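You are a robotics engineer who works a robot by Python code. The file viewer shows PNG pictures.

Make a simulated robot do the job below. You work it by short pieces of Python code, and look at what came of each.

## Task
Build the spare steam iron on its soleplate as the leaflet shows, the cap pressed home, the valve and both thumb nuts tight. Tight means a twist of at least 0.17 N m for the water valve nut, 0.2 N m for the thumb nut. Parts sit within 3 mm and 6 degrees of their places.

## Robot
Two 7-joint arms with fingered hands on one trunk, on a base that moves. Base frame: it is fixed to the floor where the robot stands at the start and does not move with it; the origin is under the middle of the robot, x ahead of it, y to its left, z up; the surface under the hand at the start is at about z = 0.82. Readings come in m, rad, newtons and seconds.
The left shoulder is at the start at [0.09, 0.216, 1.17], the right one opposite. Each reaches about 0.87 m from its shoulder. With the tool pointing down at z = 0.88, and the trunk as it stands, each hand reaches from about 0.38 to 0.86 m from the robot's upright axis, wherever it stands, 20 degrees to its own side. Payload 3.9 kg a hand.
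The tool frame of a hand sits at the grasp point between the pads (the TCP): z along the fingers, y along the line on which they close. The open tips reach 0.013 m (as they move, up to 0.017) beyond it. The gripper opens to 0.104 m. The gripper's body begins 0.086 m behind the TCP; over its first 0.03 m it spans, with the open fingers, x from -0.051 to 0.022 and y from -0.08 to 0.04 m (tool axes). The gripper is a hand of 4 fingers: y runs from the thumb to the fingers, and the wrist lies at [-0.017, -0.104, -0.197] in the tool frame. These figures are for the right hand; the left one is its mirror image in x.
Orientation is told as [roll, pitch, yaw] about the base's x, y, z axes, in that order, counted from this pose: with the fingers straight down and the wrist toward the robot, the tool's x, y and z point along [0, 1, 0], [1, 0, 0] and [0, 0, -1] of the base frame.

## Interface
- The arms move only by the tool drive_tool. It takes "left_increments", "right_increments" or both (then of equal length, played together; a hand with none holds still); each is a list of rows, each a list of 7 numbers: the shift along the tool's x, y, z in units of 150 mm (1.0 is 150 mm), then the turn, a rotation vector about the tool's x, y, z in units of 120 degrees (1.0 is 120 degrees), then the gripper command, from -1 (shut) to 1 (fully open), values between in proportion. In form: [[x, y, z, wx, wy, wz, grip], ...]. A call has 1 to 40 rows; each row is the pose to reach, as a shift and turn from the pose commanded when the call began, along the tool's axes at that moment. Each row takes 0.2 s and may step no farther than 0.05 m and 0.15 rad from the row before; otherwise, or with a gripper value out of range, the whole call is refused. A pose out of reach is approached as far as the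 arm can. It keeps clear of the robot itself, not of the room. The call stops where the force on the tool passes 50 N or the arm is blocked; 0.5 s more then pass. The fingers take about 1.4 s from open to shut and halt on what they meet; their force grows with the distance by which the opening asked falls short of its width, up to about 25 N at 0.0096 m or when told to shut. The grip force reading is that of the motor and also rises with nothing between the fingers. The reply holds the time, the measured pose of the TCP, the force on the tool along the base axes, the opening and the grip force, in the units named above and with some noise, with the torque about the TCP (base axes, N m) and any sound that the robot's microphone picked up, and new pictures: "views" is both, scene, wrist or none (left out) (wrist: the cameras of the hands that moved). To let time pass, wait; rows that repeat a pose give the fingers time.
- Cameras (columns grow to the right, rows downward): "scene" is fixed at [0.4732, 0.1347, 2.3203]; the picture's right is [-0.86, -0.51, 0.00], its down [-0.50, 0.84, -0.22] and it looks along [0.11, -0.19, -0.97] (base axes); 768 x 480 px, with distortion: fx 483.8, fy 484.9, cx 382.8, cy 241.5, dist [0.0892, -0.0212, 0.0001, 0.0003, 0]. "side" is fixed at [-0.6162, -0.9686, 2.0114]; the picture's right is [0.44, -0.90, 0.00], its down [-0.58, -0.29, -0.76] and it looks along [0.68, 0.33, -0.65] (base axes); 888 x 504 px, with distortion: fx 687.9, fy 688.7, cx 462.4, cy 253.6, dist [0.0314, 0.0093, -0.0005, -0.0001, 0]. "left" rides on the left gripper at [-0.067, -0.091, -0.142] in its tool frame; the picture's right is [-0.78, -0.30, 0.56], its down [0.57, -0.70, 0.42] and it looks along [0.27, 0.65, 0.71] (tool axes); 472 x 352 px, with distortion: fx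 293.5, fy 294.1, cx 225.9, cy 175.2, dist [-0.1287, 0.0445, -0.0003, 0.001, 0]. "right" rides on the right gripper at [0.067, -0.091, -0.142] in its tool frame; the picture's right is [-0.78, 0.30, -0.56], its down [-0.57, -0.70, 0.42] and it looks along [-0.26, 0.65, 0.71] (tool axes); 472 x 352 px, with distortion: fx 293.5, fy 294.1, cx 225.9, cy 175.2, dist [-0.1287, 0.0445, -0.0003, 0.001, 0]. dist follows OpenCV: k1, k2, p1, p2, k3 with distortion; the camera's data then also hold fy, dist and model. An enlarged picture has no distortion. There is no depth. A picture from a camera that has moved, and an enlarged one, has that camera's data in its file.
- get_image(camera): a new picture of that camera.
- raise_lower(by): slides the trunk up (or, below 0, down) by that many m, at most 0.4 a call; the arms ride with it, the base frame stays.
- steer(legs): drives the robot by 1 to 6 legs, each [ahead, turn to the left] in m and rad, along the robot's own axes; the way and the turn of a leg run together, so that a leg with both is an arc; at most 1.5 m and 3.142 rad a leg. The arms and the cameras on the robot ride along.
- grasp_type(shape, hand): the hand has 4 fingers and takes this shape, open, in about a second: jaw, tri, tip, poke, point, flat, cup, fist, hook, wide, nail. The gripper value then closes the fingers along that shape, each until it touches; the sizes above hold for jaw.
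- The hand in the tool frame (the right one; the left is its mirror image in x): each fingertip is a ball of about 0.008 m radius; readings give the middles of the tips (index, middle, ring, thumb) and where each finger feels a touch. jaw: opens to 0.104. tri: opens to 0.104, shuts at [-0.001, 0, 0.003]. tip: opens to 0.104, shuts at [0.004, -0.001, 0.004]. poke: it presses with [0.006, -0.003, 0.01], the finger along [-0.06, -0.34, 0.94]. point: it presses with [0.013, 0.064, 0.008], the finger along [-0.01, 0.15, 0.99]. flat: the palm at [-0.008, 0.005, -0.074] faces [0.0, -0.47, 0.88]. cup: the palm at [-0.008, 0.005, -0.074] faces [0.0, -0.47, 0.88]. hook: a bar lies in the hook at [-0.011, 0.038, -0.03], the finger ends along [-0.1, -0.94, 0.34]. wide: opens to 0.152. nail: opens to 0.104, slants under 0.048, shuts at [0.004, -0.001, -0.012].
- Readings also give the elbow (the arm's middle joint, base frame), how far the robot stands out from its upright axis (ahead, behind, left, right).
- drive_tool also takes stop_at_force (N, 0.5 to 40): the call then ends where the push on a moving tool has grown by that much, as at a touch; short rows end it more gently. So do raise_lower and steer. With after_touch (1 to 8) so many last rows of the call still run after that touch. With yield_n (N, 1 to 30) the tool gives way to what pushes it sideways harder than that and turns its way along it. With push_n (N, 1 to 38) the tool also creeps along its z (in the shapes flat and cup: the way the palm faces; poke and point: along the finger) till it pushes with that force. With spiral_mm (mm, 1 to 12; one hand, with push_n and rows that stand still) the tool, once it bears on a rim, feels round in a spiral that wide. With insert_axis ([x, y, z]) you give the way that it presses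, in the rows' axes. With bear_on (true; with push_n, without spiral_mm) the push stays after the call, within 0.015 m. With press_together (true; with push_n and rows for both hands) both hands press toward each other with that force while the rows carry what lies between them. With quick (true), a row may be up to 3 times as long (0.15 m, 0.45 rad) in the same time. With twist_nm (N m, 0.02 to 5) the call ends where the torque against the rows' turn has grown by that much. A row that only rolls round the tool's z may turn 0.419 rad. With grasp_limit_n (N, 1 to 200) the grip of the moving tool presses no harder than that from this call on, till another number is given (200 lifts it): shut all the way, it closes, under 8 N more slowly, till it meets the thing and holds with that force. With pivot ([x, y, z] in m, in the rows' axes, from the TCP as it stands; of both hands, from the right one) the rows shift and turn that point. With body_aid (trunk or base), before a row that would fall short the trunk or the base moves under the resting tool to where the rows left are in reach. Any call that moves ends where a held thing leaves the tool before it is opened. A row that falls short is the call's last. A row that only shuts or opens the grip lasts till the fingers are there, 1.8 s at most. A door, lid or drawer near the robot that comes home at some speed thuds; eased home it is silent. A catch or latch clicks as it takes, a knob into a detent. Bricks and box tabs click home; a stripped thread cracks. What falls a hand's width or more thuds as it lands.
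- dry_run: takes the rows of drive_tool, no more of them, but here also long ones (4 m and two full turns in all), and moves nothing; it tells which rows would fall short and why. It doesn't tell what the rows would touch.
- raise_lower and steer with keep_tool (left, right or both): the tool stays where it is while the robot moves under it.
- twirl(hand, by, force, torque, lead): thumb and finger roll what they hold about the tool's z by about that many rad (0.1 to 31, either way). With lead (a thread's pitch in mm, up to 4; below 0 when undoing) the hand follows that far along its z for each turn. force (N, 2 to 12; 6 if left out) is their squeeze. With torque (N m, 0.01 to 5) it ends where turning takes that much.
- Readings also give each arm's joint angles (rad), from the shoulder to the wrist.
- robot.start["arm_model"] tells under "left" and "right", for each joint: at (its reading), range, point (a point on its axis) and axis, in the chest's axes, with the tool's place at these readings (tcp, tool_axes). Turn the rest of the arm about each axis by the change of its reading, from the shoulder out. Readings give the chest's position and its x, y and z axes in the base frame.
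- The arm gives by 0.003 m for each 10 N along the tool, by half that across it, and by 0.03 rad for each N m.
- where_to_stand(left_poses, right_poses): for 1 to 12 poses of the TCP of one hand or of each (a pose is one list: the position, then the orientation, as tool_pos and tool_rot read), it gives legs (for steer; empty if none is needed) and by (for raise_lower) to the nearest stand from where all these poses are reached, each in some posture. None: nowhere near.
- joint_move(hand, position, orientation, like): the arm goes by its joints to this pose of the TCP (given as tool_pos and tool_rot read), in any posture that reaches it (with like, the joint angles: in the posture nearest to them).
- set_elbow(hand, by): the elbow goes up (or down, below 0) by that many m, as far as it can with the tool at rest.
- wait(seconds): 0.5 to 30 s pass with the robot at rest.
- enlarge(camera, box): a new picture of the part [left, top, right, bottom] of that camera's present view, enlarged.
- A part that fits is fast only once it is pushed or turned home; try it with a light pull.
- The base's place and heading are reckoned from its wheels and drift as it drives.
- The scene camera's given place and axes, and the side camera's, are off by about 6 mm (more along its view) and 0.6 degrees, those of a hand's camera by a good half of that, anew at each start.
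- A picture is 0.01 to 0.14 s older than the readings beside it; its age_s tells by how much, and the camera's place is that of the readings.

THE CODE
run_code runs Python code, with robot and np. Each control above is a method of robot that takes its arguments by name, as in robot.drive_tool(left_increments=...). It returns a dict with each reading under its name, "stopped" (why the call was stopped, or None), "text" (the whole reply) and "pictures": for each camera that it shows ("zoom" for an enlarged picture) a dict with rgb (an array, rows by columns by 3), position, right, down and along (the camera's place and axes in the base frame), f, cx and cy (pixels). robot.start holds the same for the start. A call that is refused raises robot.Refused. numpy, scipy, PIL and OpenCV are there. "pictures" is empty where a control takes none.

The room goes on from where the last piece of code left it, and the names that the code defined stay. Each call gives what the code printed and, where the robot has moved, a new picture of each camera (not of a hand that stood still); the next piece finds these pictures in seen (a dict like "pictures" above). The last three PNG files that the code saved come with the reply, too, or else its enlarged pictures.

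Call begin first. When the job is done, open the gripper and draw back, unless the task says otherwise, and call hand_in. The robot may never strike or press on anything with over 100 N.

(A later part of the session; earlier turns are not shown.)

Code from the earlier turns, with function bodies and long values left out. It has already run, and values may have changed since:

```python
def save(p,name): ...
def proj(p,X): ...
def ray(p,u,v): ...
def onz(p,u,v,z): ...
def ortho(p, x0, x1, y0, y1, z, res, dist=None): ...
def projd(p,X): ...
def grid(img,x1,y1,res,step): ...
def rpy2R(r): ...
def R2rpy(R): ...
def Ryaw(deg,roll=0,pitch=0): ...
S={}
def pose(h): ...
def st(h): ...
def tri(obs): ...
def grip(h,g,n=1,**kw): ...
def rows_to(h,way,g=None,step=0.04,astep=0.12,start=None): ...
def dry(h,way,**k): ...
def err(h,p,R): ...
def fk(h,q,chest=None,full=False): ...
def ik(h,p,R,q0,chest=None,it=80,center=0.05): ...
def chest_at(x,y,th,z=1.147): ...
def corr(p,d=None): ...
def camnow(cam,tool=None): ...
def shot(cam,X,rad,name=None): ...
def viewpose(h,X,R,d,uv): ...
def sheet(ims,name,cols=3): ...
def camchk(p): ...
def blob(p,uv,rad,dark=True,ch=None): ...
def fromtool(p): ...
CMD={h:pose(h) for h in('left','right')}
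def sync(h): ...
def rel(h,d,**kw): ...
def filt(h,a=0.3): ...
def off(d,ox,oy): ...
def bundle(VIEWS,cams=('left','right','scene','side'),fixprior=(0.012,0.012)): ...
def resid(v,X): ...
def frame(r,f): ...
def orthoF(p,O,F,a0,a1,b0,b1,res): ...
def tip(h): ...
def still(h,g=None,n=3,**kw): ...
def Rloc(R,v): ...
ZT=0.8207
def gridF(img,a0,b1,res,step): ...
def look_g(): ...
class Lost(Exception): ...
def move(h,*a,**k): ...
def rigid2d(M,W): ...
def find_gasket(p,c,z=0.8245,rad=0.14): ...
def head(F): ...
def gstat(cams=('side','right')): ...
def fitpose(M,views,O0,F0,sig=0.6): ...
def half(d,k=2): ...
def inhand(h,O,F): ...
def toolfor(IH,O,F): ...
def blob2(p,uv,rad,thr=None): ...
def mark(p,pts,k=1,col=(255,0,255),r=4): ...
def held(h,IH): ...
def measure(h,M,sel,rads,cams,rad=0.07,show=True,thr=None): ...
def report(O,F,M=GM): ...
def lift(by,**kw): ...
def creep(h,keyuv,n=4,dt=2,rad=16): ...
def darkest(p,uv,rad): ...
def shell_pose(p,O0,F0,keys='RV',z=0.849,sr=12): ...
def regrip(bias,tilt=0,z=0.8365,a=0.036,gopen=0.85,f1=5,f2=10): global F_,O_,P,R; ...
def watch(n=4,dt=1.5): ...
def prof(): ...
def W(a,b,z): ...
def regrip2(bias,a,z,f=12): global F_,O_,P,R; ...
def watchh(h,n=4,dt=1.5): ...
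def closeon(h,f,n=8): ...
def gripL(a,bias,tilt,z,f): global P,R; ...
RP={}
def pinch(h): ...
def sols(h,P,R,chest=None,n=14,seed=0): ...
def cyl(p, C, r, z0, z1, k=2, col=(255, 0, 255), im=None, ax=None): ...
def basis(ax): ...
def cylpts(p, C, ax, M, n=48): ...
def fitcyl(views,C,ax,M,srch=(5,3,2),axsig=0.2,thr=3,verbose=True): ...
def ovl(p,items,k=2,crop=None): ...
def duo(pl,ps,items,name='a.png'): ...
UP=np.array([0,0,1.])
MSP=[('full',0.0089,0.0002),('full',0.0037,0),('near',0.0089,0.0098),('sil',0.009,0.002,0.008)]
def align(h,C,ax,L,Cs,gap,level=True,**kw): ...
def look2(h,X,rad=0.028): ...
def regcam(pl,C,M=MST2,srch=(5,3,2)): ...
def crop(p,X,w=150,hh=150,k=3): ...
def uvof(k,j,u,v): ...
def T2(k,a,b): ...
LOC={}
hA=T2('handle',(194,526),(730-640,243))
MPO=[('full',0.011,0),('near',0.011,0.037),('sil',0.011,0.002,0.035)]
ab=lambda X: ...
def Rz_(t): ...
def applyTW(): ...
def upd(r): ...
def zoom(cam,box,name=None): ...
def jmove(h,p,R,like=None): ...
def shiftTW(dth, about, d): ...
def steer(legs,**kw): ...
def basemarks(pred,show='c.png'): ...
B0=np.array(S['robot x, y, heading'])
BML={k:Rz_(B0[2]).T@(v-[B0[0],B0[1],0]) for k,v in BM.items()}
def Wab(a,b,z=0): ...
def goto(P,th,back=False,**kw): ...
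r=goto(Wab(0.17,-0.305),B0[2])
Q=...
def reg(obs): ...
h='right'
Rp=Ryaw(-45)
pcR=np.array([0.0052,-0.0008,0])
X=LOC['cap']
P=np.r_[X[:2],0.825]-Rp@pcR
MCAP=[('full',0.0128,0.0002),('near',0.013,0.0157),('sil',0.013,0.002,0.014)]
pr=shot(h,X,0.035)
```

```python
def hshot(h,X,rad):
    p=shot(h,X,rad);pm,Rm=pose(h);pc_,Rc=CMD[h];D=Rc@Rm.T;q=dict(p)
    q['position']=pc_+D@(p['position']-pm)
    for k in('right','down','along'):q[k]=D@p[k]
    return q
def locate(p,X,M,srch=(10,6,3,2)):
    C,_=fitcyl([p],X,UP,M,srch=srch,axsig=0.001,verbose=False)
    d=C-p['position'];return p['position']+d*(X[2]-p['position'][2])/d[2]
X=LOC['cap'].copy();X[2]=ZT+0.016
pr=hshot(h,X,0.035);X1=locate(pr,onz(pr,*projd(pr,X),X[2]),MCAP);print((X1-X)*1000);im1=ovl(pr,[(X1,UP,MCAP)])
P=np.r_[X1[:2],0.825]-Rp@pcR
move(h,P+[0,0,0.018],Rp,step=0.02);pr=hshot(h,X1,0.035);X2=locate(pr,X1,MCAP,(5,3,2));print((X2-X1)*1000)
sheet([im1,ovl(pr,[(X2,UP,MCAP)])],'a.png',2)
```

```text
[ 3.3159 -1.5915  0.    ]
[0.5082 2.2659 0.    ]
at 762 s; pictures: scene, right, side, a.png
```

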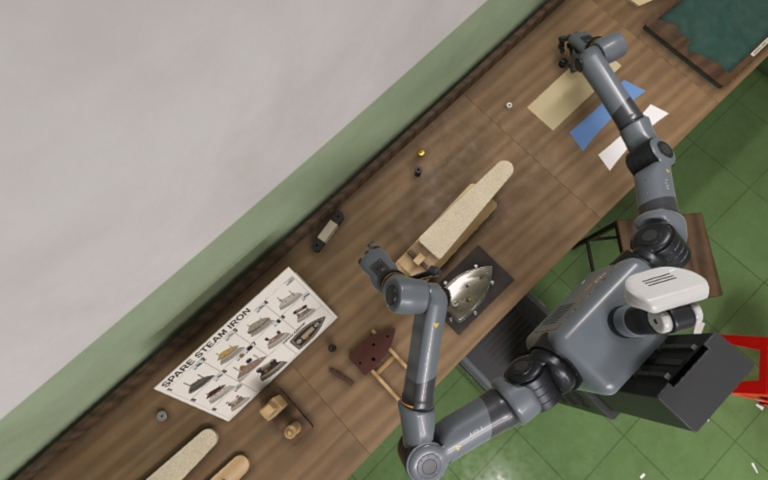

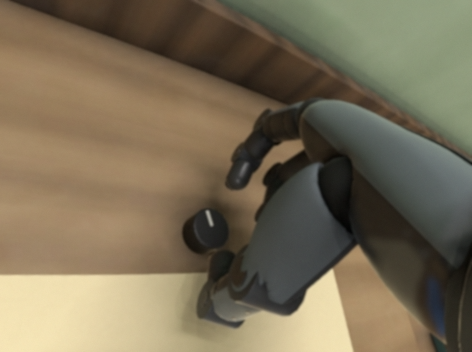

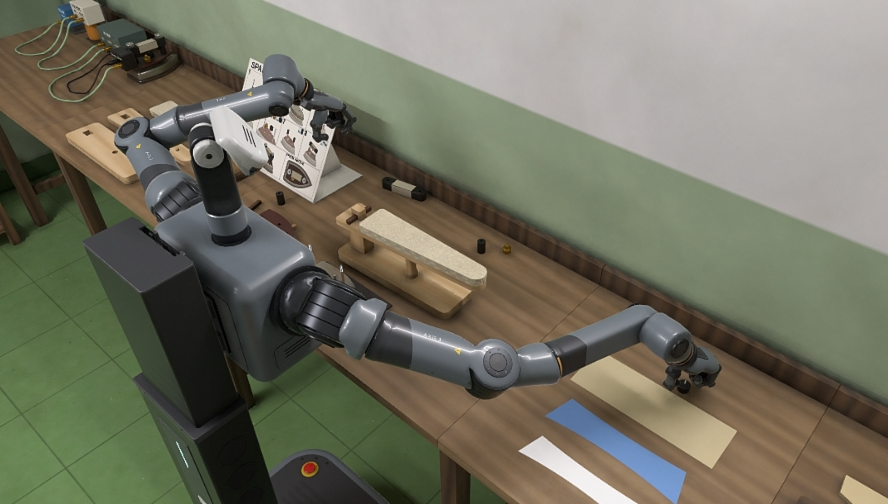

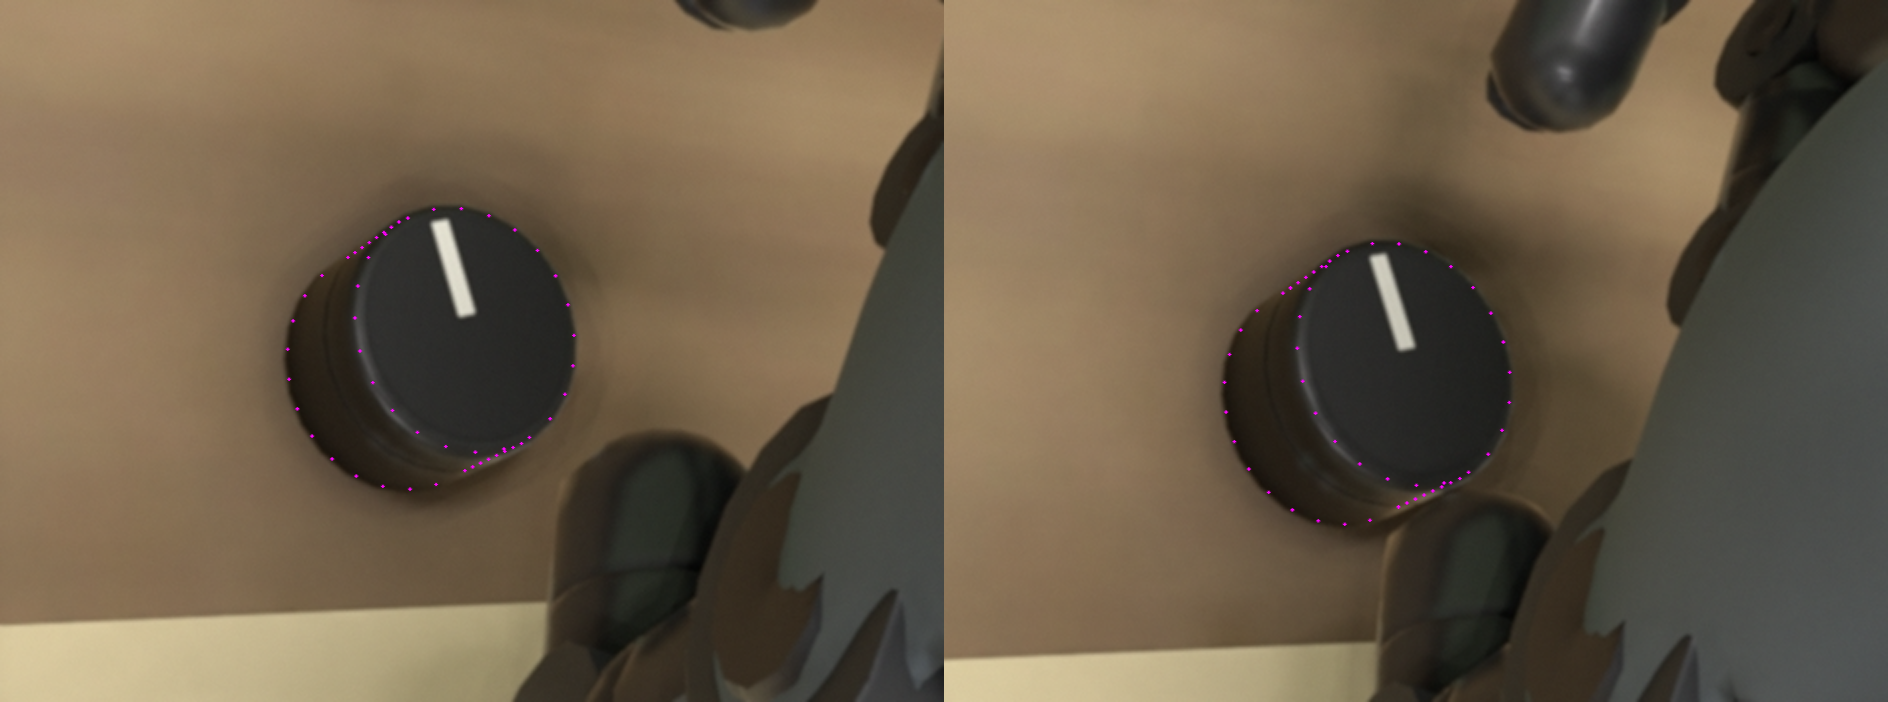

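```python
for i in range(2):
    rr=robot.enlarge(camera='right',box=[150,180,260,262]);z=rr['pictures']['zoom'];print(rr.keys());print({k:z[k] for k in z if k!='rgb'})
c=camnow('right');print(c['nom']);st(h)
upd(robot.wait(seconds=0.5));st(h);print(CMD[h][0])
rr=robot.enlarge(camera='right',box=[150,180,260,262]);z=rr['pictures']['zoom'];print({k:z[k] for k in z if k!='rgb'});print(camnow('right')['nom'])
```

```text
dict_keys(['stopped', 'text', '4.20 times; it has an f, cx and cy of its own', 'pictures'])
{'position': array([ 0.4111, -0.8855,  0.9876]), 'right': array([-0.3436, -0.7581,  0.5543]), 'down': array([-0.8994,  0.0959, -0.4265]), 'along': array([ 0.2702, -0.6451, -0.7148]), 'f': 1231.3, 'cx': 326.2, 'cy': -20.1, 'age_s': 0.11}
dict_keys(['stopped', 'text', '4.20 times; it has an f, cx and cy of its own', 'pictures'])
{'position': array([ 0.4111, -0.8855,  0.9876]), 'right': array([-0.3436, -0.7581,  0.5543]), 'down': array([-0.8994,  0.0959, -0.4265]), 'along': array([ 0.2702, -0.6451, -0.7148]), 'f': 1231.3, 'cx': 326.2, 'cy': -20.1, 'age_s': 0.11}
{'position': array([ 0.4153, -0.8818,  0.9862]), 'right': array([-0.3399, -0.7592,  0.5552]), 'down': array([-0.9008,  0.0932, -0.4239]), 'along': array([ 0.2701, -0.6442, -0.7155])}
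right pos [ 0.4322 -0.994   0.8435] rpy [  0.23   0.11 -44.95] F [0.3, 0.4, 0.3] T [-0.03, 0.02, -0.02] w 0.0419 gf 0.1 stop None
right pos [ 0.4322 -0.9941  0.8433] rpy [  0.11   0.11 -44.95] F [-0.9, 0.2, 0.9] T [0.01, 0.0, -0.01] w 0.0419 gf 0.1 stop None
[ 0.4333 -0.9951  0.843 ]
{'position': array([ 0.4111, -0.8855,  0.9874]), 'right': array([-0.3439, -0.7578,  0.5546]), 'down': array([-0.8994,  0.0961, -0.4264]), 'along': array([ 0.2698, -0.6454, -0.7146]), 'f': 1231.3, 'cx': 326.2, 'cy': -20.1, 'age_s': 0.122}
{'position': array([ 0.4155, -0.8817,  0.9858]), 'right': array([-0.3391, -0.7584,  0.5567]), 'down': array([-0.9014,  0.0926, -0.4228]), 'along': array([ 0.2691, -0.6453, -0.715 ])}
at 762 s; pictures: scene, side, 760_zoom.png, 761_zoom.png, 763_zoom.png
```

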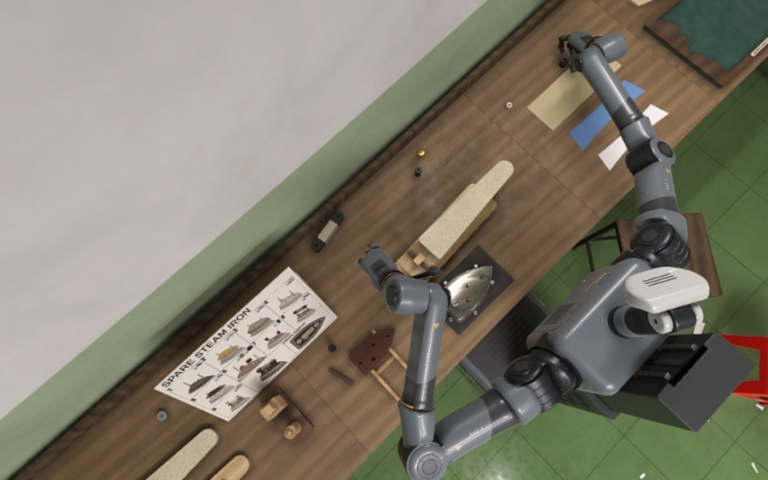

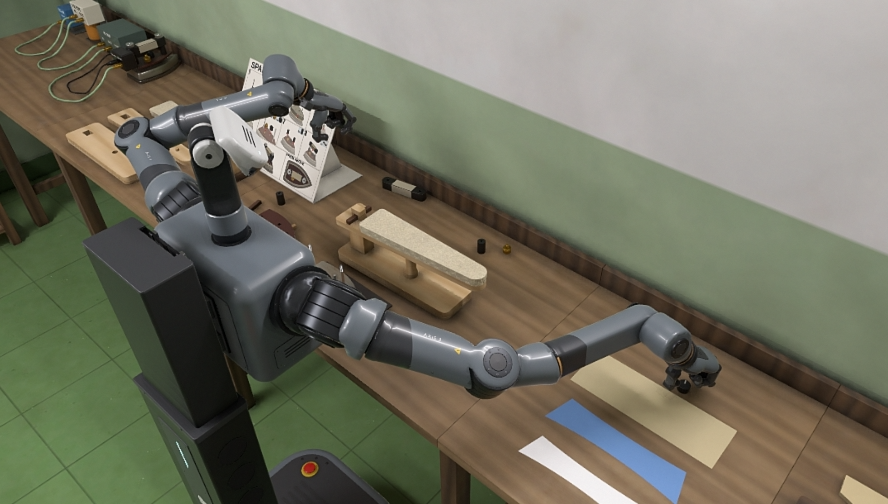

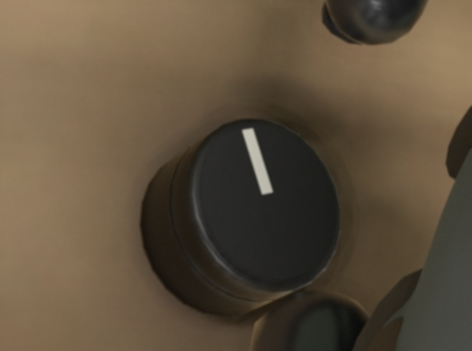

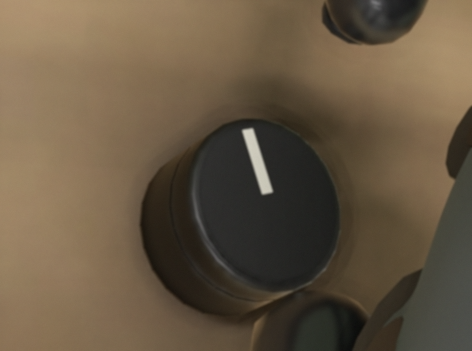

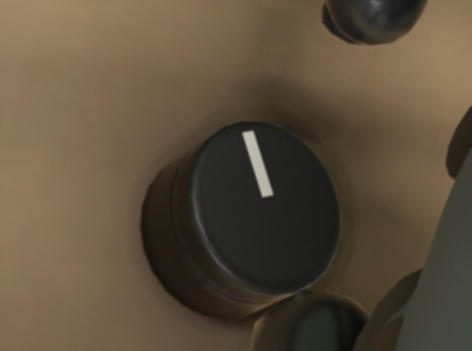

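```python
def hshot(h,X,rad):
    p=shot(h,X,rad);c=camnow(h,CMD[h]);q=dict(p)
    for k in('position','right','down','along','nom'):q[k]=c[k]
    return q
pr=hshot(h,X1,0.035);X2=locate(pr,X1,MCAP,(8,5,3,2));print((X2-X1)*1000);im1=ovl(pr,[(X2,UP,MCAP)])
P=np.r_[X2[:2],0.825]-Rp@pcR
move(h,P,Rp,step=0.01,via=[(P+[0,0,0.018],Rp)]);
r=rel(h,[0,0,-0.012],step=0.002,stop_at_force=2);st(h);tip(h)
pr=hshot(h,X2,0.035);X3=locate(pr,X2,MCAP,(5,3,2));print((X3-X2)*1000, CMD[h][1].T@(X3-CMD[h][0]))
sheet([im1,ovl(pr,[(X3,UP,MCAP)])],'a.png',2)
```

```text
[-0.7     1.5865  0.    ]
STOPPED stopped in row 7 (right hand): the force on the tool changed by as much as was asked; the commanded pose now lies on the row's line, as far along as the tool got
right pos [ 0.4322 -0.9916  0.8154] rpy [  0.23   0.06 -44.95] F [0.6, 1.3, 0.3] T [0.01, 0.0, -0.01] w 0.0413 gf 0.1 stop stopped in row 7 (right hand): the force on the tool changed by as much as was asked; the commanded pose now lies on the row's line, as far along as the tool got
 tips [[0.0101, 0.0275, -0.0122], [-0.0112, -0.0039, -0.0463], [-0.0296, -0.007, -0.0539], [0.0009, -0.0293, -0.0132]] touch [[0.0137, 0.022, -0.0039], None, None, None]
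[-1.2509  1.8578  0.    ] [ 0.0046 -0.0014 -0.0213]
at 765 s; pictures: scene, right, side, a.png
```

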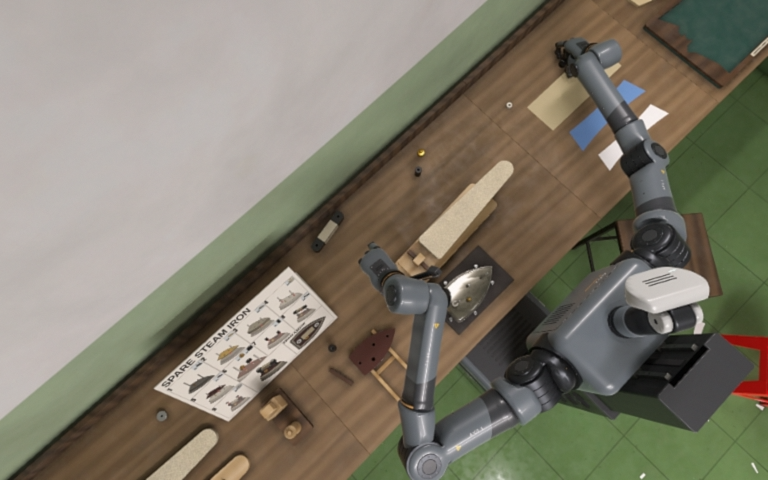

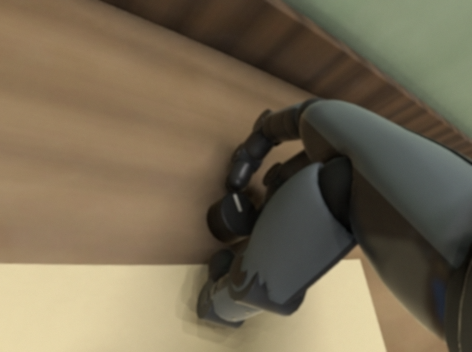

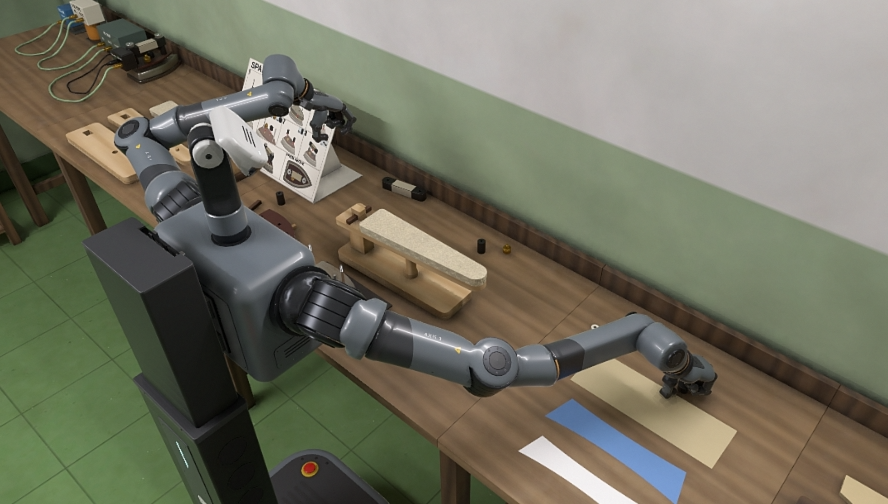

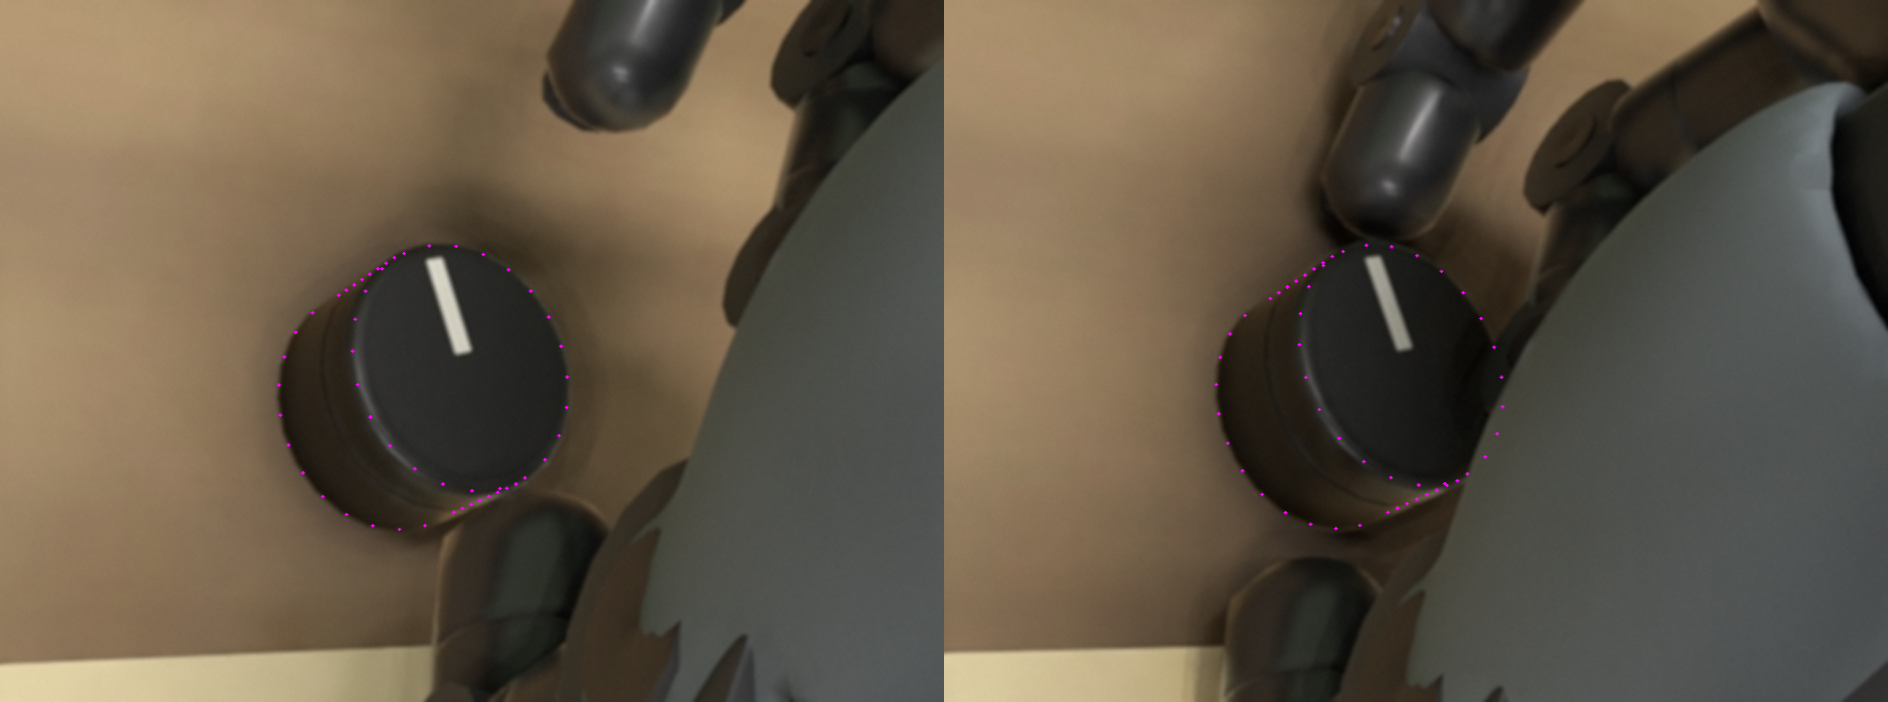

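```python
rel(h,[0,0,0.0012]); closeon(h,6)
rel(h,[0,0,0.016],step=0.008); upd(robot.wait(seconds=1.5)); st(h); tip(h)
pr=hshot(h,X3+[0,0,0.016],0.035);C,ax=fitcyl([pr],X3+[0,0,0.016],UP,MCAP,srch=(8,5,3));save(ovl(pr,[(C,ax,MCAP)]),'a.png')
```

```text
right pos [ 0.4312 -0.9915  0.8176] rpy [  0.11   0.11 -44.95] F [0.0, -0.2, 0.8] T [0.0, 0.04, 0.03] w 0.022 gf 5.9 stop None
 tips [[0.0094, 0.0164, -0.0121], [-0.0106, -0.003, -0.0573], [-0.0302, -0.0052, -0.0646], [-0.001, -0.0198, -0.013]] touch [[0.0057, 0.0119, -0.01], None, None, [0.0019, -0.0139, -0.0141]]
right pos [ 0.433 -0.992  0.833] rpy [  0.11   0.11 -44.95] F [-0.2, 0.7, 0.0] T [0.05, -0.01, 0.0] w 0.022 gf 6.2 stop None
 tips [[0.0094, 0.0164, -0.0121], [-0.0106, -0.003, -0.0573], [-0.0302, -0.0052, -0.0646], [-0.001, -0.0198, -0.013]] touch [[0.0063, 0.0114, -0.0101], None, None, [0.0014, -0.0141, -0.0135]]
fit C [ 0.4337 -0.987   0.8528] tilt xy deg [-2.5 -0. ] med res px 0.37
at 772 s; pictures: scene, right, side, a.png
```

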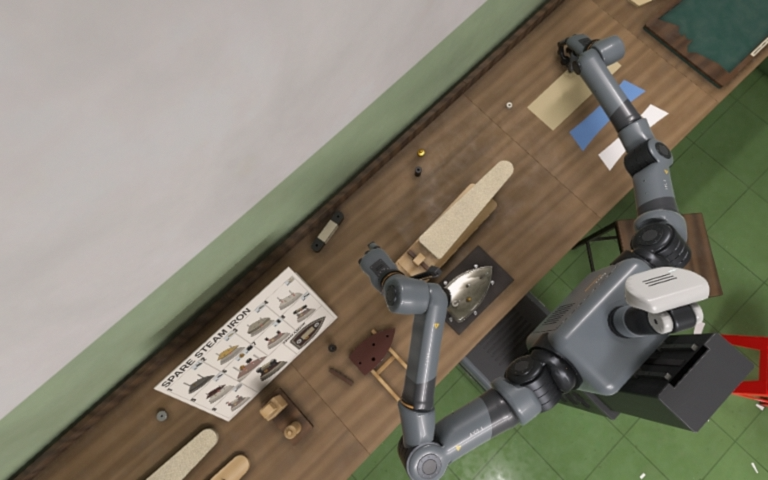

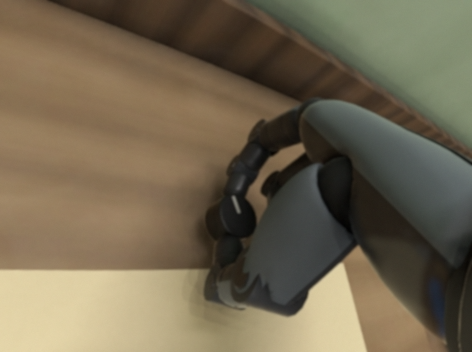

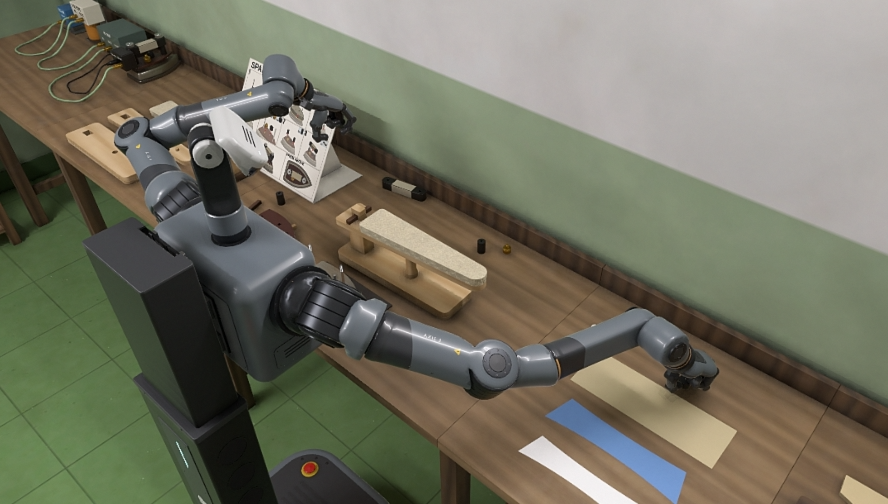

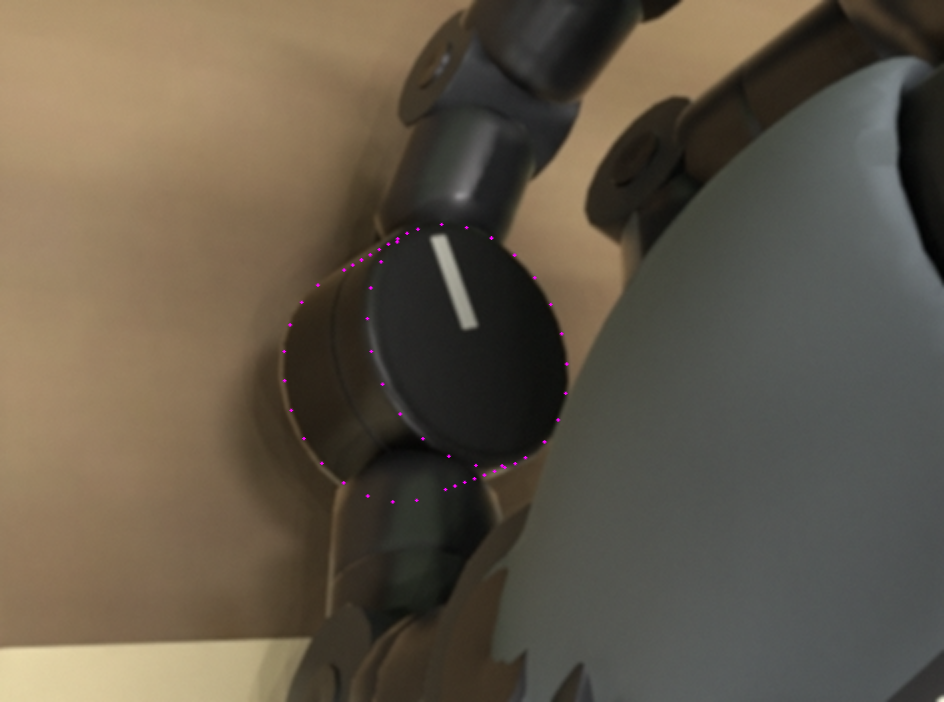

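```python
IHc=(CMD[h][1].T@(C-CMD[h][0]));print(IHc)
move(h,[0.36,-0.80,1.06],Ryaw(-45),via=[(CMD[h][0]+[0,0,0.08],Rp)],step=0.025,check=True);st(h)
r=goto(np.r_[B0[:2],0],B0[2],back=True);st(h);tip(h)
def regbase(show='c.png'):
    b=np.array(S['robot x, y, heading']);pred={k:Rz_(b[2])@v+[b[0],b[1],0] for k,v in BML.items()}
    o=basemarks(pred,show);M=np.array([pred[k] for k in pred]);Wt=np.array([o[k] for k in pred])
    O,F,e=rigid2d(M,Wt);th=np.arctan2(F[1,0],F[0,0]);c=M.mean(0);d=Wt.mean(0)-c
    print('dth deg %.2f'%np.degrees(th),'d mm',(d*1000).round(1),'res',(e*1000).round(2))
    if e.max()<0.001: shiftTW(th,c,d)
    else: print('NOT applied')
regbase()
STG=Wab(0.26,-0.03,0.817);print(STG)
for hh,y in [('right',-55),('right',-45),('left',-35),('left',-45)]: print(hh,y);sols(hh,STG,Ryaw(y),n=8)
```

```text
[ 0.0044 -0.0023 -0.0202]
right pos [ 0.3624 -0.7999  1.0611] rpy [ -0.46  -0.34 -45.18] F [0.5, 0.1, 0.4] T [-0.02, 0.03, 0.01] w 0.0218 gf 6.3 stop None
legs [[ 0.    -0.571]
 [-0.229  0.   ]
 [ 0.     0.585]]
base ab [ 0.0389 -0.506 ] heading -14.98
right pos [ 0.2115 -0.6265  1.0616] rpy [ -0.34  -0.06 -44.72] F [-0.8, 1.0, 0.4] T [-0.02, 0.02, 0.03] w 0.0217 gf 6.2 stop None
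 tips [[0.0094, 0.0164, -0.0121], [-0.0106, -0.003, -0.0573], [-0.0302, -0.0052, -0.0646], [0.0003, -0.0197, -0.0131]] touch [[0.006, 0.0124, -0.011], None, None, [0.002, -0.014, -0.0151]]
dth deg 0.23 d mm [ 3.1 -4.7  0. ] res [1.07 1.07]
NOT applied
[ 0.2561 -0.3366  0.817 ]
right -55
  m 0.42 [ 1.35  1.24 -1.67  2.09 -2.33  1.36 -1.09] elbow [ 0.01 -0.5   1.2 ]
  m 0.34 [-0.06  0.14 -0.41  2.1  -0.47 -1.66  0.99] elbow [-0.13 -0.26  0.87]
  m 0.25 [ 0.09  0.62 -0.63  2.18 -0.09 -1.76  1.43] elbow [-0.12 -0.4   0.92]
  m 0.02 [-0.07  0.15 -0.07  2.24  2.84  1.68 -2.45] elbow [-0.14 -0.28  0.87]
right -45
  m 0.38 [ 1.22  1.32 -1.55  2.14 -2.41  1.29 -1.28] elbow [-0.01 -0.51  1.19]
  m 0.36 [-0.08  0.24 -0.41  2.16 -0.34 -1.6   0.9 ] elbow [-0.15 -0.29  0.88]
  m 0.28 [ 0.09  0.78 -0.66  2.24  0.02 -1.63  1.38] elbow [-0.13 -0.43  0.95]
left -35
  m 0.50 [ 1.05  0.1  -1.41  1.54  0.38 -1.35  1.39] elbow [0.22 0.08 1.02]
  m 0.48 [ 1.77  0.08 -1.79  1.29 -2.02  0.9  -1.62] elbow [0.24 0.02 1.2 ]
left -45
  m 0.55 [ 1.04  0.14 -1.4   1.58  0.41 -1.24  1.22] elbow [0.23 0.1  1.02]
  m 0.54 [ 1.74  0.14 -1.79  1.32 -2.03  0.79 -1.79] elbow [0.25 0.03 1.2 ]
at 780 s; pictures: scene, right, left, side, c.png
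```

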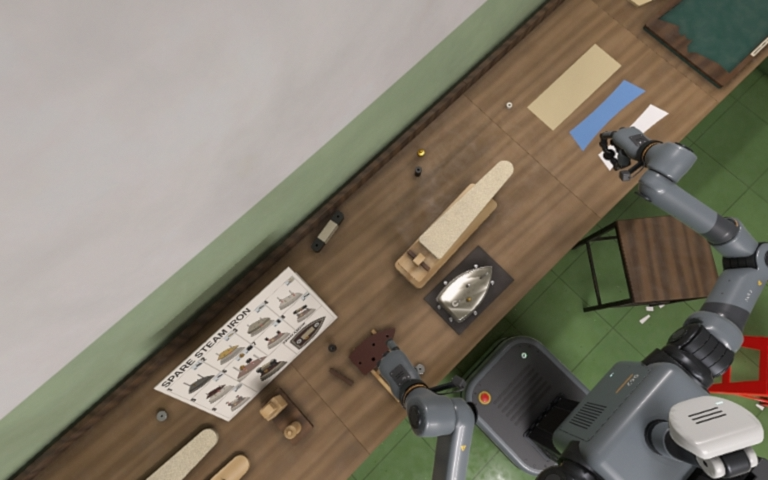

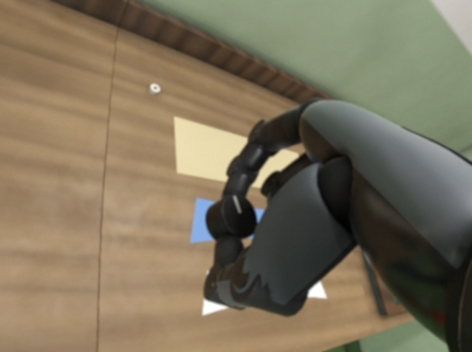

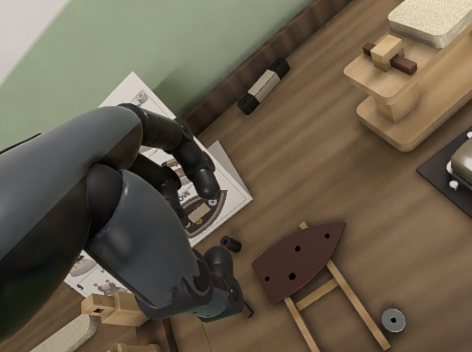

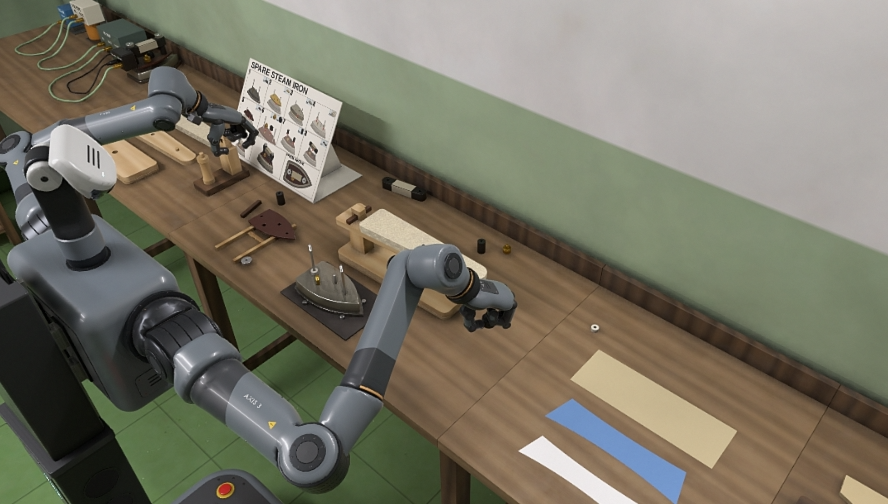

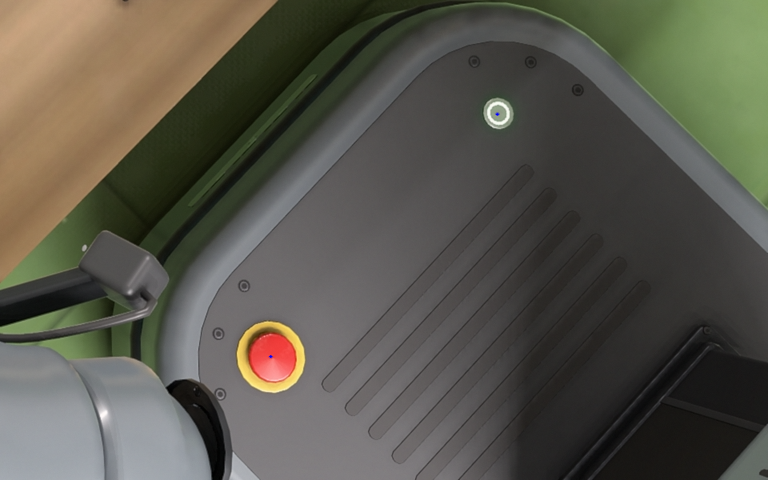

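```python
post2=np.array([0.5999,0.199,0.857]);nut1=np.array([0.3483,0.1196,0.8334])
MNUT=[('full',0.0138,0),('full',0.003,0),('near',0.0135,0.012)]
Q=[(shot('right',LOC['spB'],0.02),LOC['spB'],MSP),(shot('left',nut1,0.02),nut1,MNUT),(shot('left',RP['F'],0.02),RP['F'],[('full',0.0037,0)]),(shot('left',hA,0.02),hA,[('full',0.0037,0)])]
sheet([ovl(p,[(X,UP,M)],2) for p,X,M in Q],'a.png',2)
```

```text
at 780 s; pictures: a.png
```

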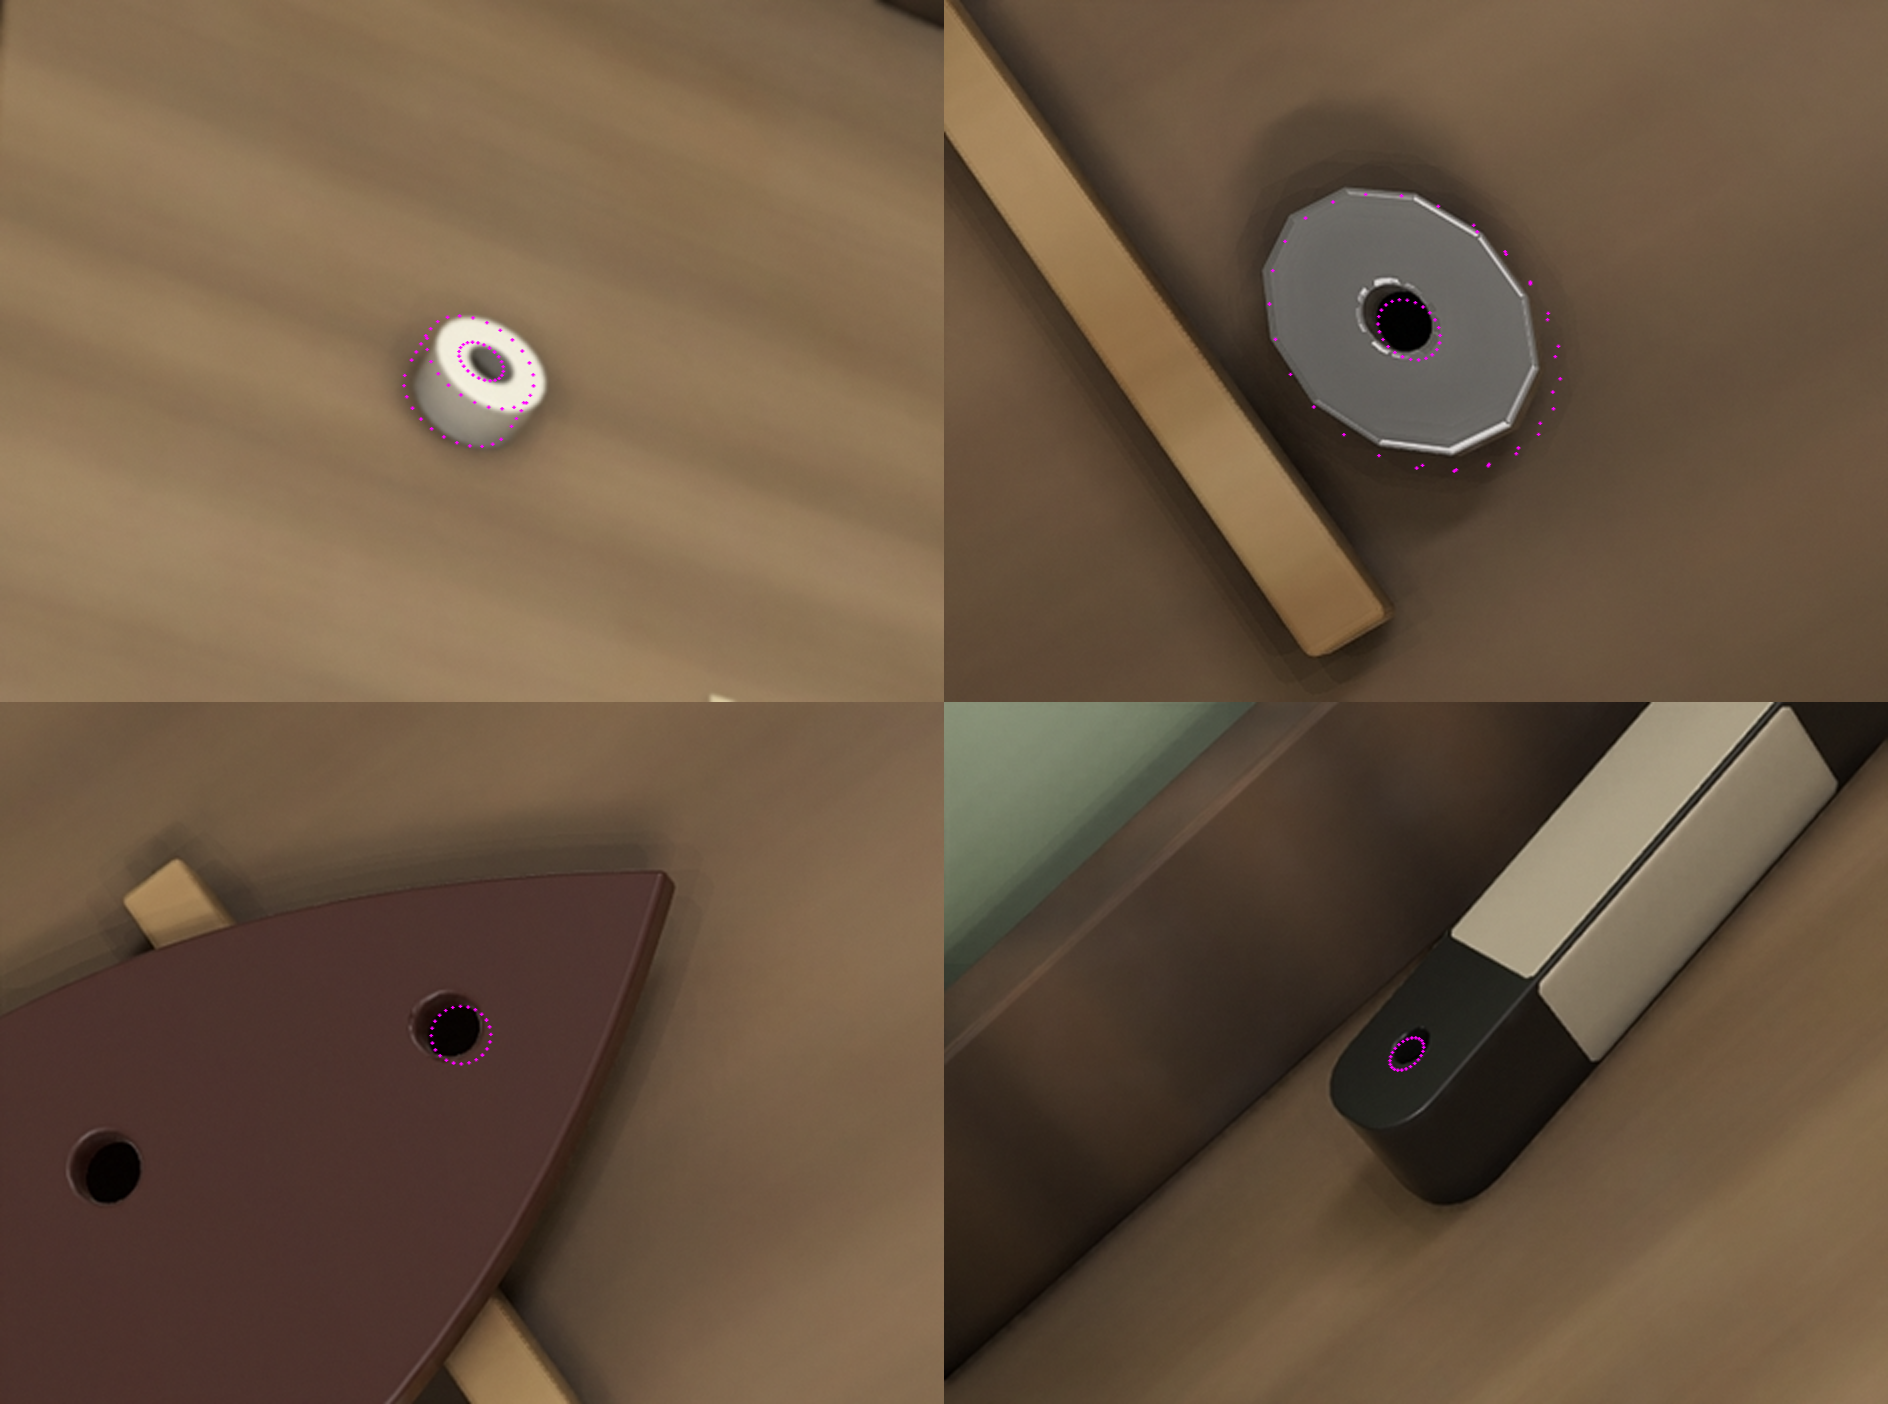

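```python
reg([(Q[0][0],(491,364),LOC['spB']),(Q[1][0],(1397-944,319),nut1),(Q[2][0],(446,1025-702),RP['F']),(Q[3][0],(1410-944,1046-702),hA)])
def basemarks(pred,show='c.png'):
    p=shot('scene',(pred['led']+pred['btn'])/2,0.17);o={};im=p['rgb'].astype(float);yy,xx=np.mgrid[:im.shape[0],:im.shape[1]];pts=[]
    for k,X in pred.items():
        uv=projd(p,X);sc=p['f']/np.linalg.norm(X-p['position'])
        m=np.hypot(xx-uv[0],yy-uv[1])<0.045*sc
        w=(np.clip(im[...,0]-im[...,1]-60,0,20) if k=='btn' else np.clip(im[...,1]-150,0,40))*m
        c=np.array([(w*xx).sum(),(w*yy).sum()])/w.sum();pts.append(c);o[k]=onz(p,*c,0.25)
    if show: save(mark(p,pts,1,(0,0,255),4),show)
    return o
b=np.array(S['robot x, y, heading']);BM=basemarks({k:Rz_(b[2])@v+[b[0],b[1],0] for k,v in BML.items()},None)
BML={k:Rz_(b[2]).T@(v-[b[0],b[1],0]) for k,v in BM.items()};print(BML)
h='right';Rs=Ryaw(-50);P=STG-Rs@pcR
move(h,P+[0,0,0.012],Rs,via=[(Wab(0.36,-0.02,0.97),Rs),(P+[0,0,0.08],Rs)],step=0.03,check=True);st(h);print(S['right_joint angles'],S['right_elbow'])
r=rel(h,[0,0,-0.016],step=0.002,stop_at_force=1.5);st(h);tip(h)
```

```text
dth deg 0.14 d mm [-0.9  0.8  0. ] res [0.9 0.4 1.  0.7]
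{'led': array([ 0.1448, -0.1217,  0.25  ]), 'btn': array([0.1438, 0.1138, 0.25  ])}
right pos [ 0.2513 -0.3404  0.828 ] rpy [  0.     0.   -50.14] F [0.3, -0.3, -0.7] T [-0.02, -0.01, -0.02] w 0.0213 gf 5.4 stop None
[0.309, 1.056, -0.869, 2.307, 0.234, -1.653, 1.73] [np.float64(-0.10232), np.float64(-0.48671), np.float64(1.0176)]
STOPPED stopped in row 9 (right hand): the force on the tool changed by as much as was asked; the commanded pose now lies on the row's line, as far along as the tool got
right pos [ 0.2519 -0.341   0.8157] rpy [  0.11   0.   -49.91] F [-0.1, -0.5, -0.1] T [-0.03, -0.03, -0.01] w 0.0214 gf 6.3 stop stopped in row 9 (right hand): the force on the tool changed by as much as was asked; the commanded pose now lies on the row's line, as far along as the tool got
 tips [[0.0087, 0.0162, -0.012], [-0.0106, -0.003, -0.0573], [-0.0302, -0.0052, -0.0646], [0.0006, -0.0202, -0.0136]] touch [[0.006, 0.012, -0.01], None, None, [0.0024, -0.0146, -0.015]]
at 786 s; pictures: scene, right, side, 786_zoom.png
```

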